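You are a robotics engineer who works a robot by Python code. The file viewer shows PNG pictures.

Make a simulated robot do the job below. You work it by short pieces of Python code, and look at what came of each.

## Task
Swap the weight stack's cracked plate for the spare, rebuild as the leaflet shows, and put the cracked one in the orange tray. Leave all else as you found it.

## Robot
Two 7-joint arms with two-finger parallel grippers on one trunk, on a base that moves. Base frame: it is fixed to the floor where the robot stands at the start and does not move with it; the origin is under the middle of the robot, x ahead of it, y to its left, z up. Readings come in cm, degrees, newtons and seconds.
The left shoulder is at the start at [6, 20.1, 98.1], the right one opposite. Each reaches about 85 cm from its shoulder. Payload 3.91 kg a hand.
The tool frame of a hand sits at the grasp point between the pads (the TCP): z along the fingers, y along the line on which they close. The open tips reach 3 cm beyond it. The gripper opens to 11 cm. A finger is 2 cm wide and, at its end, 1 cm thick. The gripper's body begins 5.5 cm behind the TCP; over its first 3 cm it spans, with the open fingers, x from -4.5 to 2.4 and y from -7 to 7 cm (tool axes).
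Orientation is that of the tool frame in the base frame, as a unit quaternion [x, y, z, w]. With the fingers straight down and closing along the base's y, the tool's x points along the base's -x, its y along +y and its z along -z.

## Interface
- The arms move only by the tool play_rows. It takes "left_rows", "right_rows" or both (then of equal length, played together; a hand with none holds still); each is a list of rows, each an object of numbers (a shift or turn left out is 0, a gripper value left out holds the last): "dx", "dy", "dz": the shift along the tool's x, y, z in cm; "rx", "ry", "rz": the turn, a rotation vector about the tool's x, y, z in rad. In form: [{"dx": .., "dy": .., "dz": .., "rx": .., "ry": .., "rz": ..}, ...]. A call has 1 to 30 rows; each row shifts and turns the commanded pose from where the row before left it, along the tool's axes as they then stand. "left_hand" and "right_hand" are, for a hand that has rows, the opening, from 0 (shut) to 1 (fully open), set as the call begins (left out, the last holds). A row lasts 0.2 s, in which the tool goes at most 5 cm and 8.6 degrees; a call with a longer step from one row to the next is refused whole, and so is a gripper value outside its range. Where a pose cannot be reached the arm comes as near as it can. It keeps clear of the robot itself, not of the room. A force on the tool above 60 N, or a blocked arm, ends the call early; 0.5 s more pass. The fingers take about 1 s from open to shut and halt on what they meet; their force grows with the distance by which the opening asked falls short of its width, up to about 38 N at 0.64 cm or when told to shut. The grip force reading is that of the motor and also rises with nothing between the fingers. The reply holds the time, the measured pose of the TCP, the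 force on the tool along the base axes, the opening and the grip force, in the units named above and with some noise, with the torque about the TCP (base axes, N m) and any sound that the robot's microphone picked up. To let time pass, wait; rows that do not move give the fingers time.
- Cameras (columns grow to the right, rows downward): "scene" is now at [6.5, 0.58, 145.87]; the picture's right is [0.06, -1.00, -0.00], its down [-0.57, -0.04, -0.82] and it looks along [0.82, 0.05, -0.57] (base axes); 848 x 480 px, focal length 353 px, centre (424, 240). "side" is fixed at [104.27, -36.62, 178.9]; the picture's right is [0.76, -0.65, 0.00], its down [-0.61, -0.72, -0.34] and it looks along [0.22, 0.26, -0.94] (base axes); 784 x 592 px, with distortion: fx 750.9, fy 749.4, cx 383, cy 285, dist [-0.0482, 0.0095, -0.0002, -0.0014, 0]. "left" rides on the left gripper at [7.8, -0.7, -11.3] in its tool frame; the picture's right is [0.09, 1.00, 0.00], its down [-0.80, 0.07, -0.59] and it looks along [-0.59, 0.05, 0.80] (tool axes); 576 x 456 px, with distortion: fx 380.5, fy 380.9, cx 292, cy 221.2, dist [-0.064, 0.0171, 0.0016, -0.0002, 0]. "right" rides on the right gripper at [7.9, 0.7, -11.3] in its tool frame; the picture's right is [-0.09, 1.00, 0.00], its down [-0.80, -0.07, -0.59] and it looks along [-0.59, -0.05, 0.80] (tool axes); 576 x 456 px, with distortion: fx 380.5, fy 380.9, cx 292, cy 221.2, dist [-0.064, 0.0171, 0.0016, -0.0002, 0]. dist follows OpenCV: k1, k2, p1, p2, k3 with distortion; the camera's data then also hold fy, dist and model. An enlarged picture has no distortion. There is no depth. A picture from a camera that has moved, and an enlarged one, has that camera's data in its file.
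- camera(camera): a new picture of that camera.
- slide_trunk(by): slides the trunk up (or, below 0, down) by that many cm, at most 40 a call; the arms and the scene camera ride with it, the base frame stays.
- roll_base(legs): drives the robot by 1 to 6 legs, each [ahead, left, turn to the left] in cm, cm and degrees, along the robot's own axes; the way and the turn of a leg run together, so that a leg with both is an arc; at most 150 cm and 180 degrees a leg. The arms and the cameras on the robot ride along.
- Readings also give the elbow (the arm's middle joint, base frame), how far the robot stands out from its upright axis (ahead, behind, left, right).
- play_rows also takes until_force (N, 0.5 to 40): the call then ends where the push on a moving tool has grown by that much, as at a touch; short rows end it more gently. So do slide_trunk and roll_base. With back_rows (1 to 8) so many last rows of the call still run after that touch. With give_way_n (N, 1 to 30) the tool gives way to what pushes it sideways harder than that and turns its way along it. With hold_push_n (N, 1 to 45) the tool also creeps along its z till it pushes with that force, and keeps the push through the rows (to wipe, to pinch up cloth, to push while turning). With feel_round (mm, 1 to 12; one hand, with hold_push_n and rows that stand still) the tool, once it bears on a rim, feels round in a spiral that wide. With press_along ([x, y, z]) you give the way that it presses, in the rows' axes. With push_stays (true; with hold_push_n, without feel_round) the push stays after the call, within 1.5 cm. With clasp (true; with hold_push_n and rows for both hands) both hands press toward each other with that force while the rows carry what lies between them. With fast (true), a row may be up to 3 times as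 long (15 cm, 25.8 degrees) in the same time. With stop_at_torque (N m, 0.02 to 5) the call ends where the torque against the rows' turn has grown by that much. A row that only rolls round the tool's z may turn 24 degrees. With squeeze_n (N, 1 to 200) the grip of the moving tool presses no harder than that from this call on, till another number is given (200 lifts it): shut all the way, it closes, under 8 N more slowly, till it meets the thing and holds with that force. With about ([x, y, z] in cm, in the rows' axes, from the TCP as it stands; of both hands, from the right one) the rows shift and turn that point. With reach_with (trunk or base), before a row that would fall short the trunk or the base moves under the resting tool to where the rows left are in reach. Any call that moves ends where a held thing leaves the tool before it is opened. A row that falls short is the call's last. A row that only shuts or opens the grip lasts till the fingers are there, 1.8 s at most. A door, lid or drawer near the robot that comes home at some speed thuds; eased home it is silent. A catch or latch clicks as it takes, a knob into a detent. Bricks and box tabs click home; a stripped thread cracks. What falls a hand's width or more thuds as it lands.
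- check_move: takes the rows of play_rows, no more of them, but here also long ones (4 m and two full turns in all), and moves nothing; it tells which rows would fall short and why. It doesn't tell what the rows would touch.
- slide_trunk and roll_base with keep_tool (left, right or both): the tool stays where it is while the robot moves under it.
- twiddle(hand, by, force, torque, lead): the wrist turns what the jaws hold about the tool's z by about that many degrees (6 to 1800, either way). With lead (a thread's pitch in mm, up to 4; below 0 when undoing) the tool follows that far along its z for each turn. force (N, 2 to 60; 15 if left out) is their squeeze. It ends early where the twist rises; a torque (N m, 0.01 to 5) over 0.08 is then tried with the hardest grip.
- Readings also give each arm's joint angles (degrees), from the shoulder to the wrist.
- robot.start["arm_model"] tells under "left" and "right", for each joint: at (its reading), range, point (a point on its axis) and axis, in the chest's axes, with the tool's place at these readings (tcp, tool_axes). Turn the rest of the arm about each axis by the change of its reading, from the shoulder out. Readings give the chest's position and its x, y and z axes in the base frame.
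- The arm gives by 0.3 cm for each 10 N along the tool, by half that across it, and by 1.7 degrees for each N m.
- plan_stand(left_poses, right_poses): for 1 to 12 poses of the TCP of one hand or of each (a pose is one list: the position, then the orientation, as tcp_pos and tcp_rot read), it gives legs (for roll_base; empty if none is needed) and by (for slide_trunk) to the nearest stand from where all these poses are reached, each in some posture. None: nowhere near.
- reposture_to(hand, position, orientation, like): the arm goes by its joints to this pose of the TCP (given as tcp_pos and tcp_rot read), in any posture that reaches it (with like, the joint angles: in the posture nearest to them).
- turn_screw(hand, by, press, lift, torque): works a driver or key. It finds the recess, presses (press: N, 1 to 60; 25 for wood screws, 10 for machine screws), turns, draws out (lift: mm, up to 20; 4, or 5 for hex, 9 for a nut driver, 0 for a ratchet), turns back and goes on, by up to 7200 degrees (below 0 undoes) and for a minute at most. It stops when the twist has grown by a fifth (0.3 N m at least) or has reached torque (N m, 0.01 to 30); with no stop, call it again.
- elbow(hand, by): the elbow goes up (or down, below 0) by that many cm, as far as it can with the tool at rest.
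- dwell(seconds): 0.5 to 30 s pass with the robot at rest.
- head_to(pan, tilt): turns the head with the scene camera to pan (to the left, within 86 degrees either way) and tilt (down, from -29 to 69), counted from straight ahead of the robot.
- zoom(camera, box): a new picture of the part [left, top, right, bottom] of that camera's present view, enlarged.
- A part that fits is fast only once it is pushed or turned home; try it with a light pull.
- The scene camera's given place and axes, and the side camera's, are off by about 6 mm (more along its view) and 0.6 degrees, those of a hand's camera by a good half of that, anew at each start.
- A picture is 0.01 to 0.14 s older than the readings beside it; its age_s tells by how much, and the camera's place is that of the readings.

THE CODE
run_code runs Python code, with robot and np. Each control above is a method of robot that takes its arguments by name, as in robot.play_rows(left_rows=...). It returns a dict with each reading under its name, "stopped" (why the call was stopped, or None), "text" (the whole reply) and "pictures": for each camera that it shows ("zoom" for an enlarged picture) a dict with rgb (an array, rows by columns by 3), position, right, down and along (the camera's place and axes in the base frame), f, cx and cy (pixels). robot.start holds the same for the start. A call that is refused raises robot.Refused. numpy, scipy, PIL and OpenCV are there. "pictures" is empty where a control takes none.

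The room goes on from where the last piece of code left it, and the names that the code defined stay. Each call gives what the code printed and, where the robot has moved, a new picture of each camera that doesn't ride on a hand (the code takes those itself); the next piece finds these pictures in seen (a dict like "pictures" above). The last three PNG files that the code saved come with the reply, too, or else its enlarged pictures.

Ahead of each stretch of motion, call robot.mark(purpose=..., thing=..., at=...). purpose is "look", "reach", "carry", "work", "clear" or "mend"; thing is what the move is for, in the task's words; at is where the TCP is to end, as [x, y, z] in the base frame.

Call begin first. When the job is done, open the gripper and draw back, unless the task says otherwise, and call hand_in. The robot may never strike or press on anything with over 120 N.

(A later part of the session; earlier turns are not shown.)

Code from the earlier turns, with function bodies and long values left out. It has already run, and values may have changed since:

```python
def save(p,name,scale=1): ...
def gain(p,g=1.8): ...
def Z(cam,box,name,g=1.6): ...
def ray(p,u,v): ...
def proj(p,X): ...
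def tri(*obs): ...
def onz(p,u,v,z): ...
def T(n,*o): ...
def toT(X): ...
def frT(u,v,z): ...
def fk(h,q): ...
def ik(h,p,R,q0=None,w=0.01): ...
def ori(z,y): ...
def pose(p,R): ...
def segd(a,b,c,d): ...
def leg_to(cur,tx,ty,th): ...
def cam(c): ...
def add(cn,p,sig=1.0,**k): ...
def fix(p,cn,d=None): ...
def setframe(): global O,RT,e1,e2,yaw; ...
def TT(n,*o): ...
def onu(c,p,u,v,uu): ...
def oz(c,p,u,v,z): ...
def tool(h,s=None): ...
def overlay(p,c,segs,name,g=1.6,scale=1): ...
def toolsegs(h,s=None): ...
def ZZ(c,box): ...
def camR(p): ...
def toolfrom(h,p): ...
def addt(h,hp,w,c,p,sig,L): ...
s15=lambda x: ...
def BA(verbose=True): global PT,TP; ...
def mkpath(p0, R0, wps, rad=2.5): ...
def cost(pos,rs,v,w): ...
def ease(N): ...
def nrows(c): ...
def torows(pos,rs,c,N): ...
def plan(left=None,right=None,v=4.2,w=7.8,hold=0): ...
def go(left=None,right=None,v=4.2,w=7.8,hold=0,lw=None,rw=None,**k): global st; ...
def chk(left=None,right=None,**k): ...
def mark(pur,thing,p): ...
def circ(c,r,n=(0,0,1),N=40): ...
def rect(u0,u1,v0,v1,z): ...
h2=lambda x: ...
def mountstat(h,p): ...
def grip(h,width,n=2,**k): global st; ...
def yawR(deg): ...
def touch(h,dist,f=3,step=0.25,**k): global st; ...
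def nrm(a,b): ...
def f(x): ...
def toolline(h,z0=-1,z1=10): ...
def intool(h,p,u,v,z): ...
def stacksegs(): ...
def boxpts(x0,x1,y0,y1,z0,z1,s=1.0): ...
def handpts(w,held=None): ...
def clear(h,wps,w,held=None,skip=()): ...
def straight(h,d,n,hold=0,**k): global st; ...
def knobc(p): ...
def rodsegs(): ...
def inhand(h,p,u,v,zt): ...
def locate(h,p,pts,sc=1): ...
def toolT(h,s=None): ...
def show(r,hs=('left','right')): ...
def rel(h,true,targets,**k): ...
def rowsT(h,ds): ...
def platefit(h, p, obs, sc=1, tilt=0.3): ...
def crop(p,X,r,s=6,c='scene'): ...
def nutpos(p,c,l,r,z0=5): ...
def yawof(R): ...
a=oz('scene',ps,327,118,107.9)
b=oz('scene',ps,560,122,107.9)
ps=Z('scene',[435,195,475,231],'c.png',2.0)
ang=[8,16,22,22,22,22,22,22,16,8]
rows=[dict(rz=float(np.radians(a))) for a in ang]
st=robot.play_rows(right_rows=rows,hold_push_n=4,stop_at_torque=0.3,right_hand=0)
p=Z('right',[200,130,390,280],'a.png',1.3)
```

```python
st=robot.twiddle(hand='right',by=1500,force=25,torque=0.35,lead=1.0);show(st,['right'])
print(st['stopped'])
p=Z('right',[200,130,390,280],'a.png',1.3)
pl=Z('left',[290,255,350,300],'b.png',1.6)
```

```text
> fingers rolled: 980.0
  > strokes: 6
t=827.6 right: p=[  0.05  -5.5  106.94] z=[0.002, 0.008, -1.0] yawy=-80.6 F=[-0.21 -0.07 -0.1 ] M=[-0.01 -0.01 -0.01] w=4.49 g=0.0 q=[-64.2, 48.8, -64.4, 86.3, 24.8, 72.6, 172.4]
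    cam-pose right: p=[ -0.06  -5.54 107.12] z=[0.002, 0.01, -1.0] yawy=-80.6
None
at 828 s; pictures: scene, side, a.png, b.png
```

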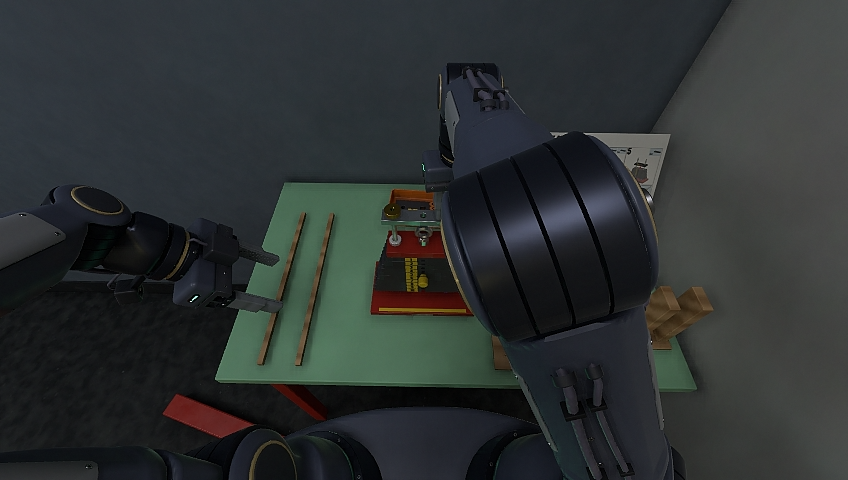

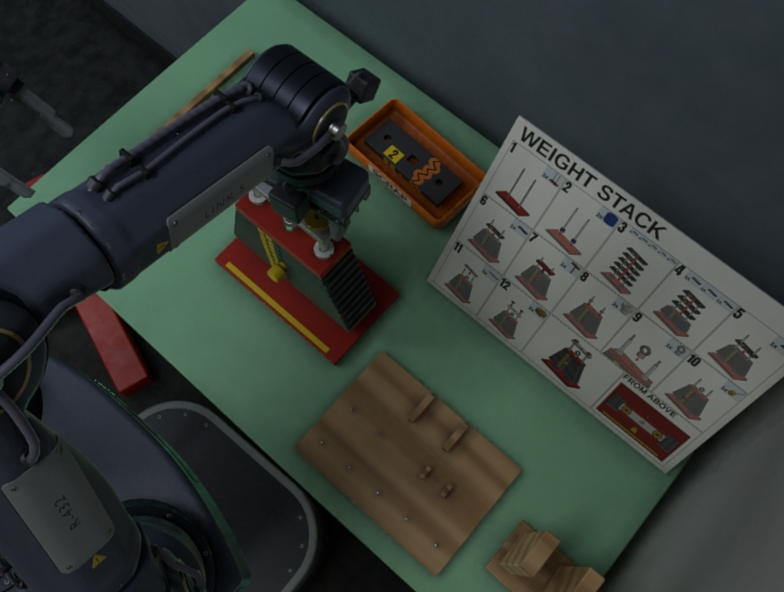

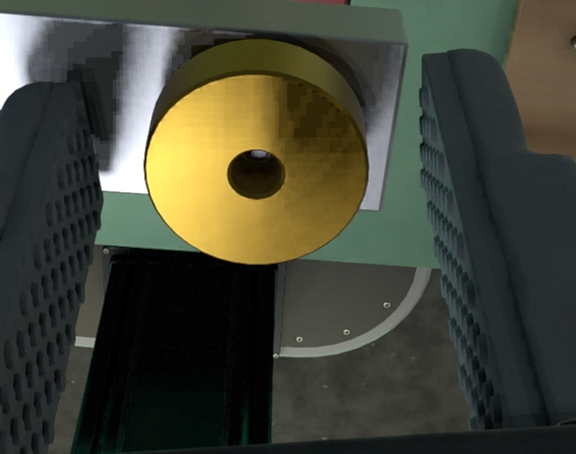

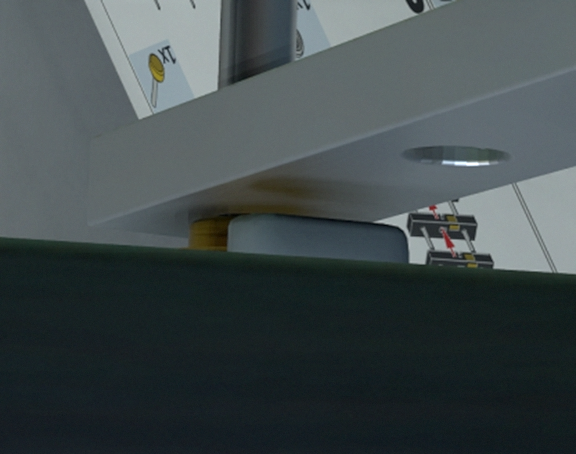

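```python
st=robot.twiddle(hand='right',by=420,force=25,torque=0.35,lead=1.0);show(st,['right'])
print(st['stopped'])
p=Z('right',[200,130,390,280],'a.png',1.3)
pl=Z('left',[290,255,350,300],'b.png',1.6)
```

```text
> fingers rolled: 420.0
  > strokes: 4
t=866.3 right: p=[  0.02  -5.53 106.97] z=[-0.001, 0.007, -1.0] yawy=39.6 F=[-0.07 -0.49  0.1 ] M=[ 0.04 -0.01  0.01] w=4.52 g=0.0 q=[-44.8, 35.3, -27.9, 86.0, -2.8, 69.1, 73.6]
    cam-pose right: p=[ -0.02  -5.55 107.17] z=[-0.002, 0.008, -1.0] yawy=39.5
None
at 866 s; pictures: scene, side, a.png, b.png
```

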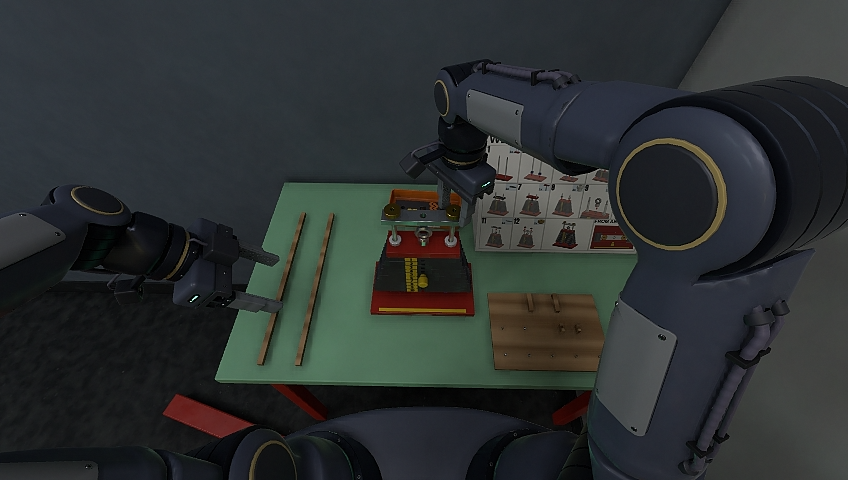

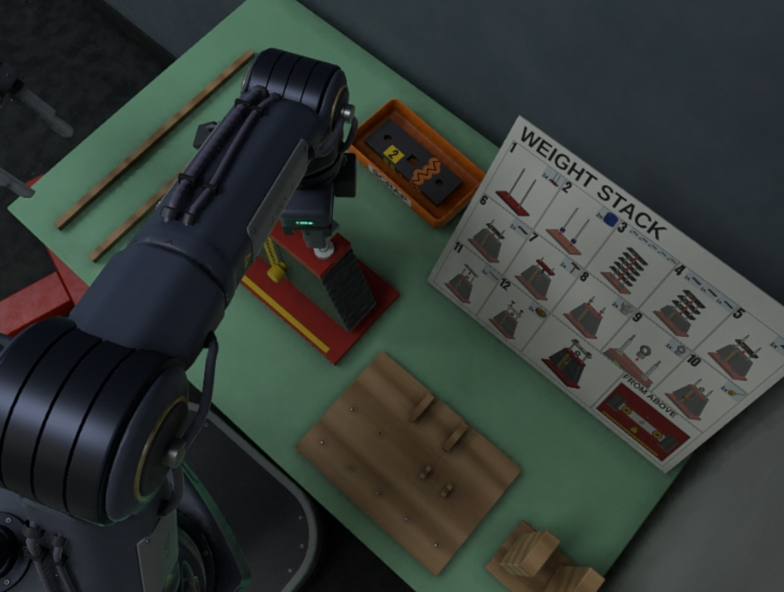

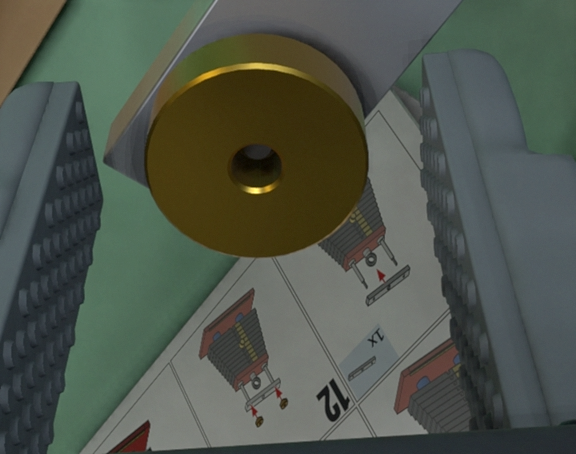

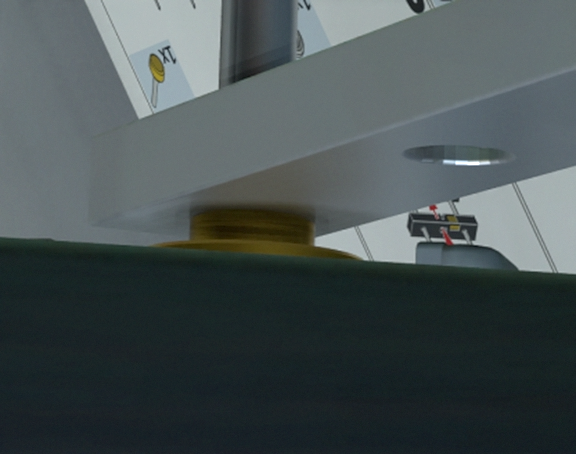

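```python
grip('right',0,n=2,squeeze_n=200)
rows=[dict(rz=float(np.radians(6)))]*19
st=robot.play_rows(right_rows=rows,stop_at_torque=0.4,right_hand=0);show(st,['right'])
print({k:v for k,v in st.items() if k not in('pictures','text') and not k.startswith('left')})
p=Z('right',[200,130,390,280],'a.png',1.3)
pl=Z('left',[290,255,350,300],'b.png',1.6)
```

```text
> right joints allow a turn about the tool's z of: [140.0, -270.0]
t=867.5 right: p=[  0.05  -5.54 106.89] z=[-0.001, 0.007, -1.0] yawy=39.6 F=[ 0.97  1.07 -0.4 ] M=[-0.12 -0.    0.02] w=2.9 g=37.9 q=[-44.7, 35.2, -27.9, 86.2, -2.8, 68.8, 73.5]
    cam-pose right: p=[  0.14  -5.64 107.18] z=[-0.001, 0.01, -1.0] yawy=39.5
STOPPED: stopped in row 5 (right hand): the torque grew by the amount asked; the commanded pose is now the measured one
  > right joints allow a turn about the tool's z of: [120.0, -290.0]
  > stopped in row 5 (right hand): the torque grew by the amount asked; the commanded pose is now the measured one
t=869.4 right: p=[  0.04  -5.55 106.91] z=[0.002, 0.006, -1.0] yawy=18.0 F=[-0.19  0.74 -1.2 ] M=[ 0.   -0.04 -0.33] w=2.81 g=38.2 q=[-47.9, 36.3, -32.8, 86.2, 0.2, 68.8, 92.7]
    cam-pose right: p=[  0.07  -5.59 107.2 ] z=[-0.0, 0.006, -1.0] yawy=18.0
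{'stopped': 'stopped in row 5 (right hand): the torque grew by the amount asked; the commanded pose is now the measured one', 'time': 869.4, 'right_tcp_pos': [120.8, -5.44, 106.91], 'right_tcp_rot': [0.526, 0.851, 0.003, -0.001], 'right_contact_force': [-0.3, 0.7, -1.2], 'right_wrist_torque': [0.01, -0.04, -0.33], 'right_width': 2.81, 'right_gripper_force': 38.2, 'right_joint angles': [-47.9, 36.3, -32.8, 86.2, 0.2, 68.8, 92.7], 'right_elbow': [95.18, -19.68, 138.69], "right joints allow a turn about the tool's z of": [120.0, -290.0], 'trunk travel left (down, up)': [-52.5, 6.5], 'robot x, y, heading': [73.79, -7.9, 10.2], 'stands out': [53.1, 28.7, 42.1, 29.8], 'chest position': [73.57, -8.04, 108.06], 'chest axes': [[0.9847, 0.1742, -0.0014], [-0.1742, 0.9847, -0.0007], [0.0012, 0.0009, 1.0]], 'head pan, tilt': [-0.1, 53.9], 'stopped in row 5 (right hand)': 'the torque grew by the amount asked; the commanded pose is now the measured one'}
at 869 s; pictures: scene, side, a.png, b.png
```

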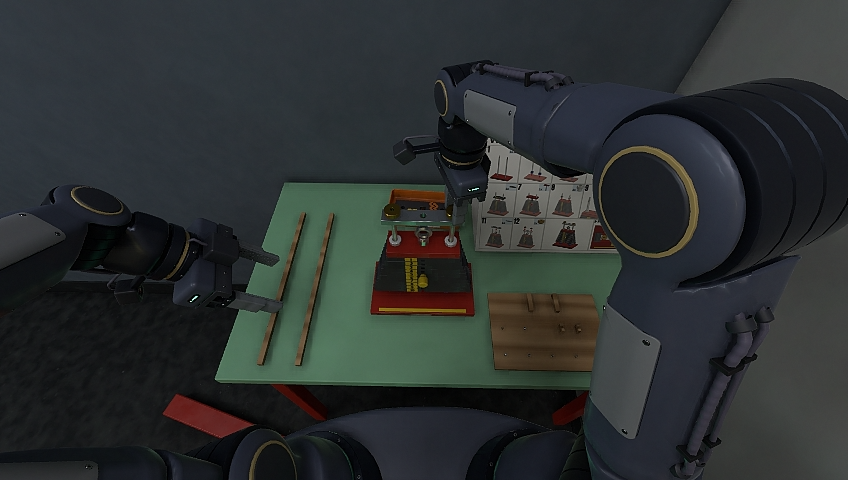

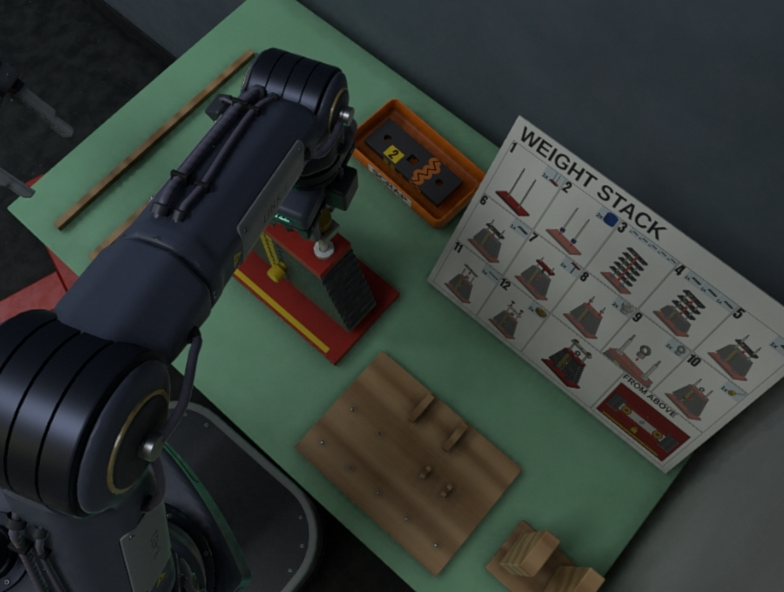

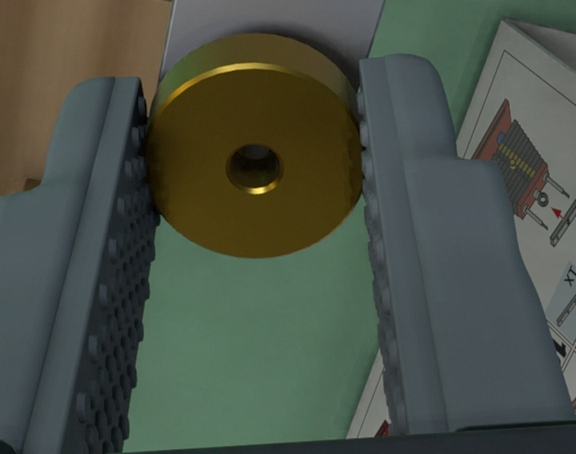

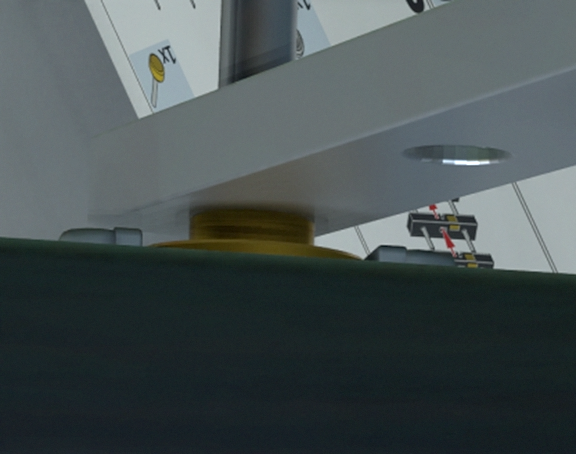

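```python
p0,R0=toolT('right')
wps=[((p0[0],p0[1],113),yawR(20),3),((-17,-23,115),yawR(80),0)]
clear('right',wps,6.0)
a=plan(None,wps,4.2,7.8,0);print(len(a['right_rows']),robot.check_move(**a)['text'])
mark('clear','right thumb nut',(-17,-23,115))
grip('right',5.0,n=1)
if st['right_width']>4.3:
    go(right=wps,rw=8)
ps=Z('scene',[345,175,505,325],'a.png',1.8)
pd=Z('side',[200,120,420,370],'b.png',1.6)
pt=Z('side',[330,85,500,240],'c.png',1.5)
```

```text
{('fing', 'rodR'): (np.float64(2.35), 0.12)}
12 every row is in reach
  > right joints allow a turn about the tool's z of: [120.0, -290.0]
t=870.1 right: p=[  0.04  -5.45 106.96] z=[-0.003, 0.005, -1.0] yawy=18.5 F=[ 0.59 -0.09  0.5 ] M=[ 0.02 -0.    0.  ] w=5.02 g=0.0 q=[-47.9, 36.4, -32.7, 86.0, 0.2, 69.0, 92.4]
    cam-pose right: p=[ -0.02  -5.52 107.24] z=[-0.002, 0.004, -1.0] yawy=18.4
  > right joints allow a turn about the tool's z of: [140.0, -250.0]
t=873.7 right: p=[-17.12 -23.21 114.85] z=[0.007, 0.005, -1.0] yawy=80.1 F=[-0.7   0.71  0.3 ] M=[0.01 0.01 0.03] w=8.03 g=0.0 q=[-50.6, -12.6, -28.3, 112.9, -24.2, 86.2, 37.9]
    cam-pose right: p=[-17.04 -23.15 114.94] z=[0.007, 0.006, -1.0] yawy=80.0
at 874 s; pictures: scene, side, a.png, b.png, c.png
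```

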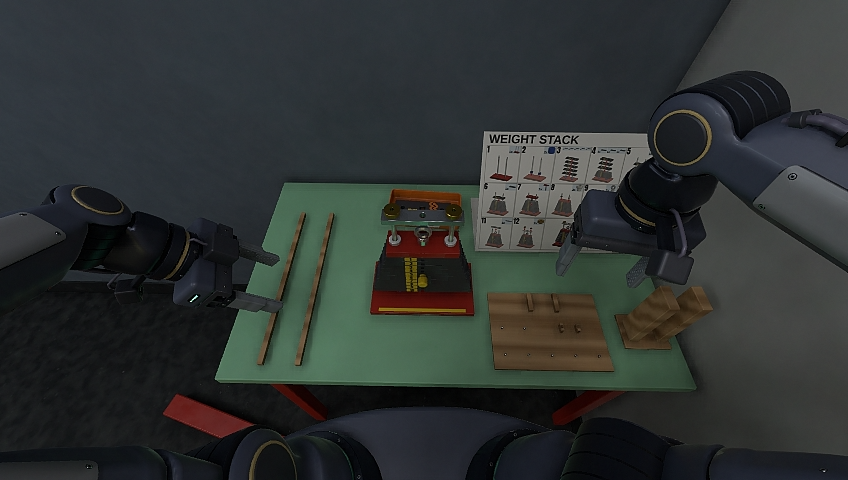

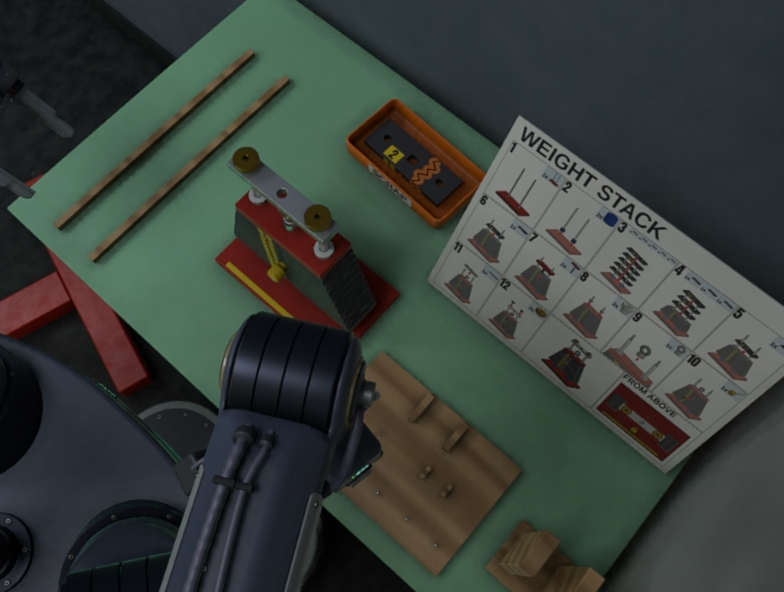

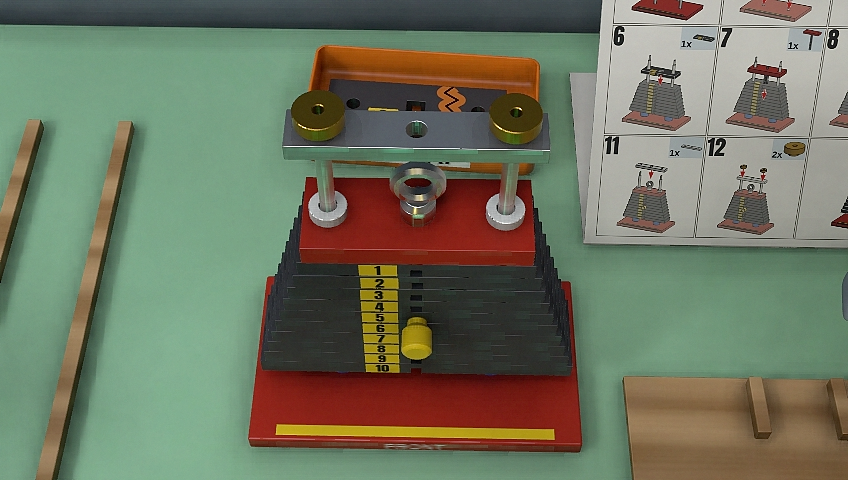

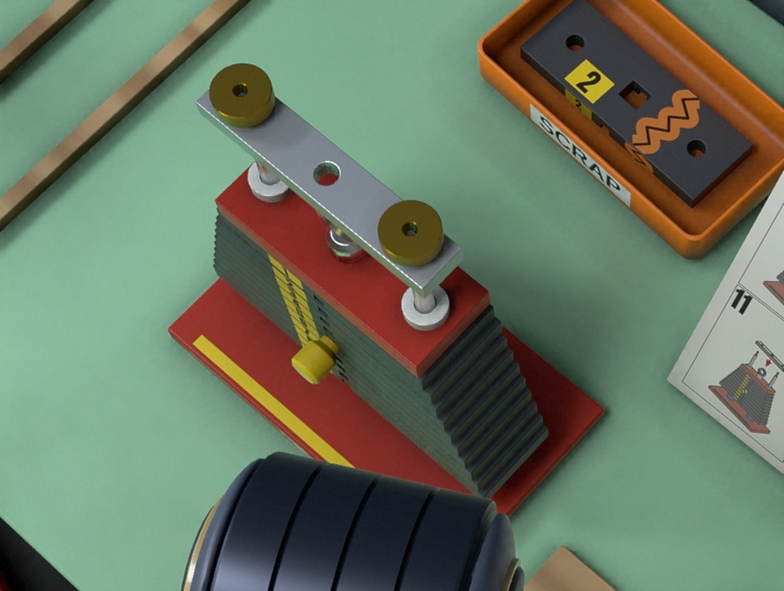

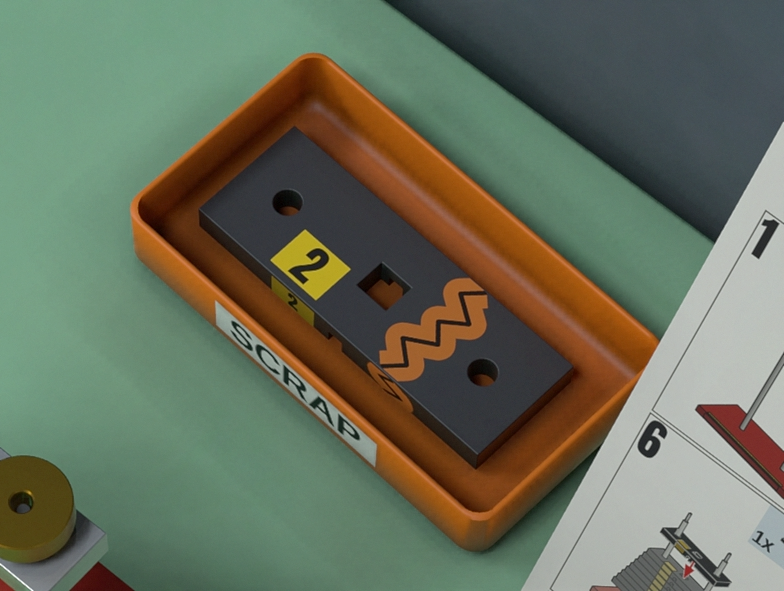

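```python
from PIL import Image
pa=Z('side',[520,290,740,470],'a.png',1.5)
s0=robot.start['pictures']['side']['rgb'];s1=robot.camera(camera='side')['pictures']['side']['rgb']
Image.fromarray(np.hstack([s0,s1]).astype(np.uint8)).save('b.png')
pc=Z('scene',[385,245,465,300],'c.png',2.0)
```

```text
at 874 s; pictures: a.png, b.png, c.png
```

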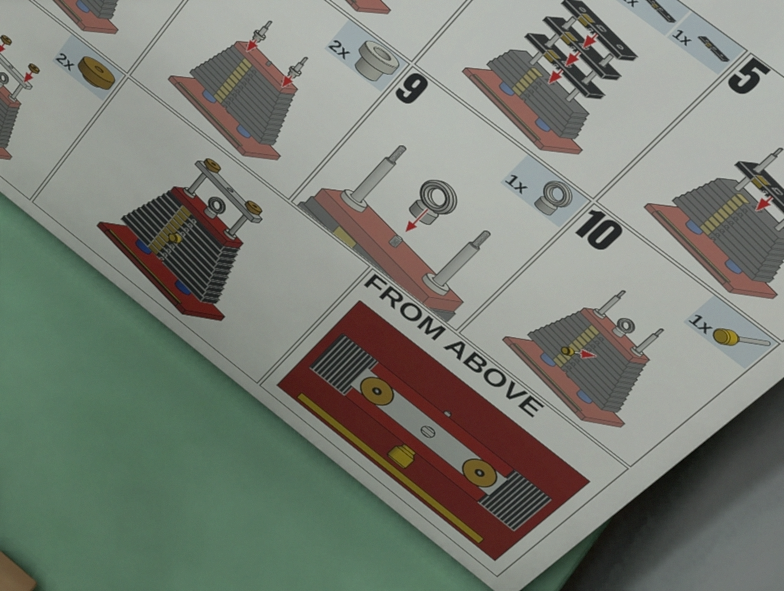

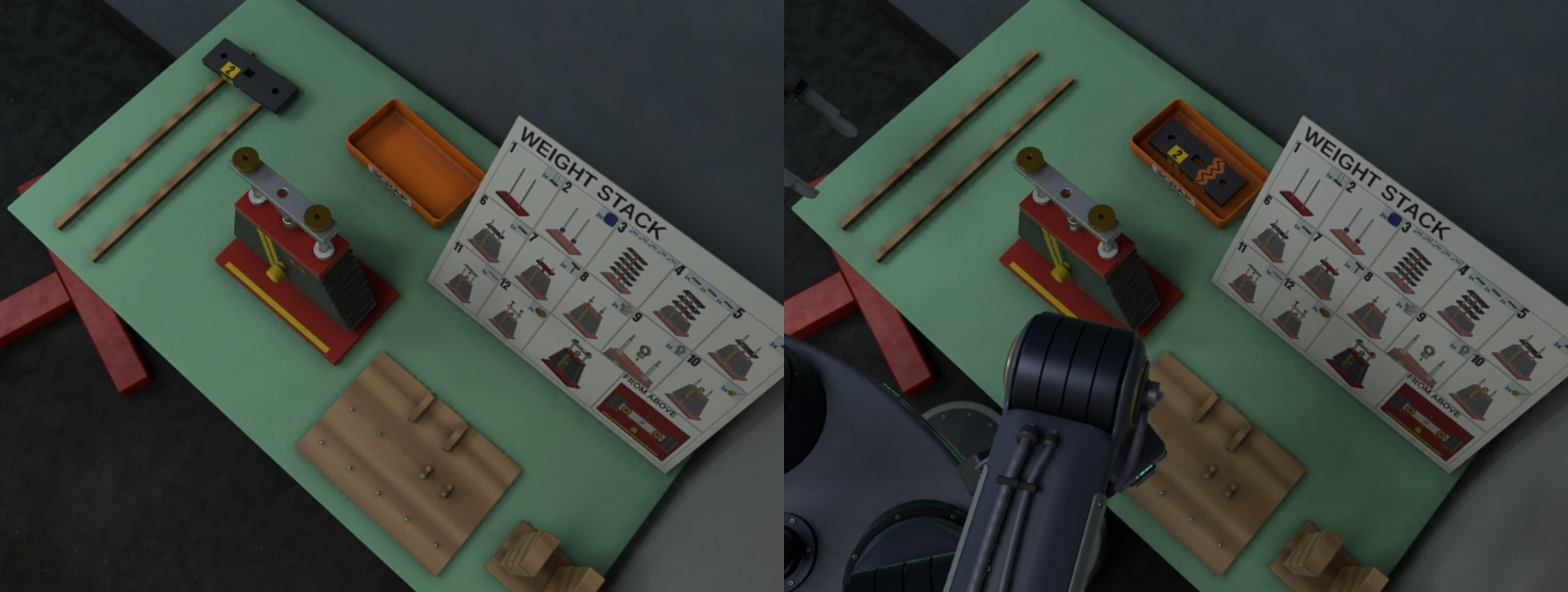

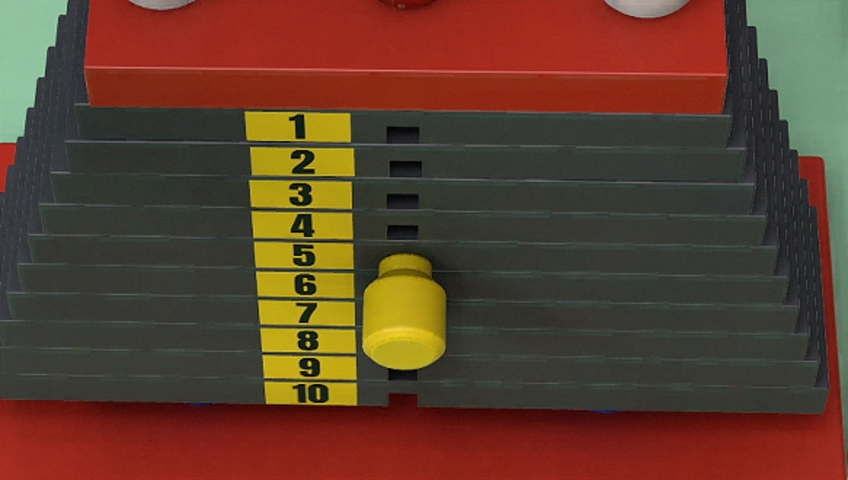

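Request:
hand_in()

```text
Handed in.
```

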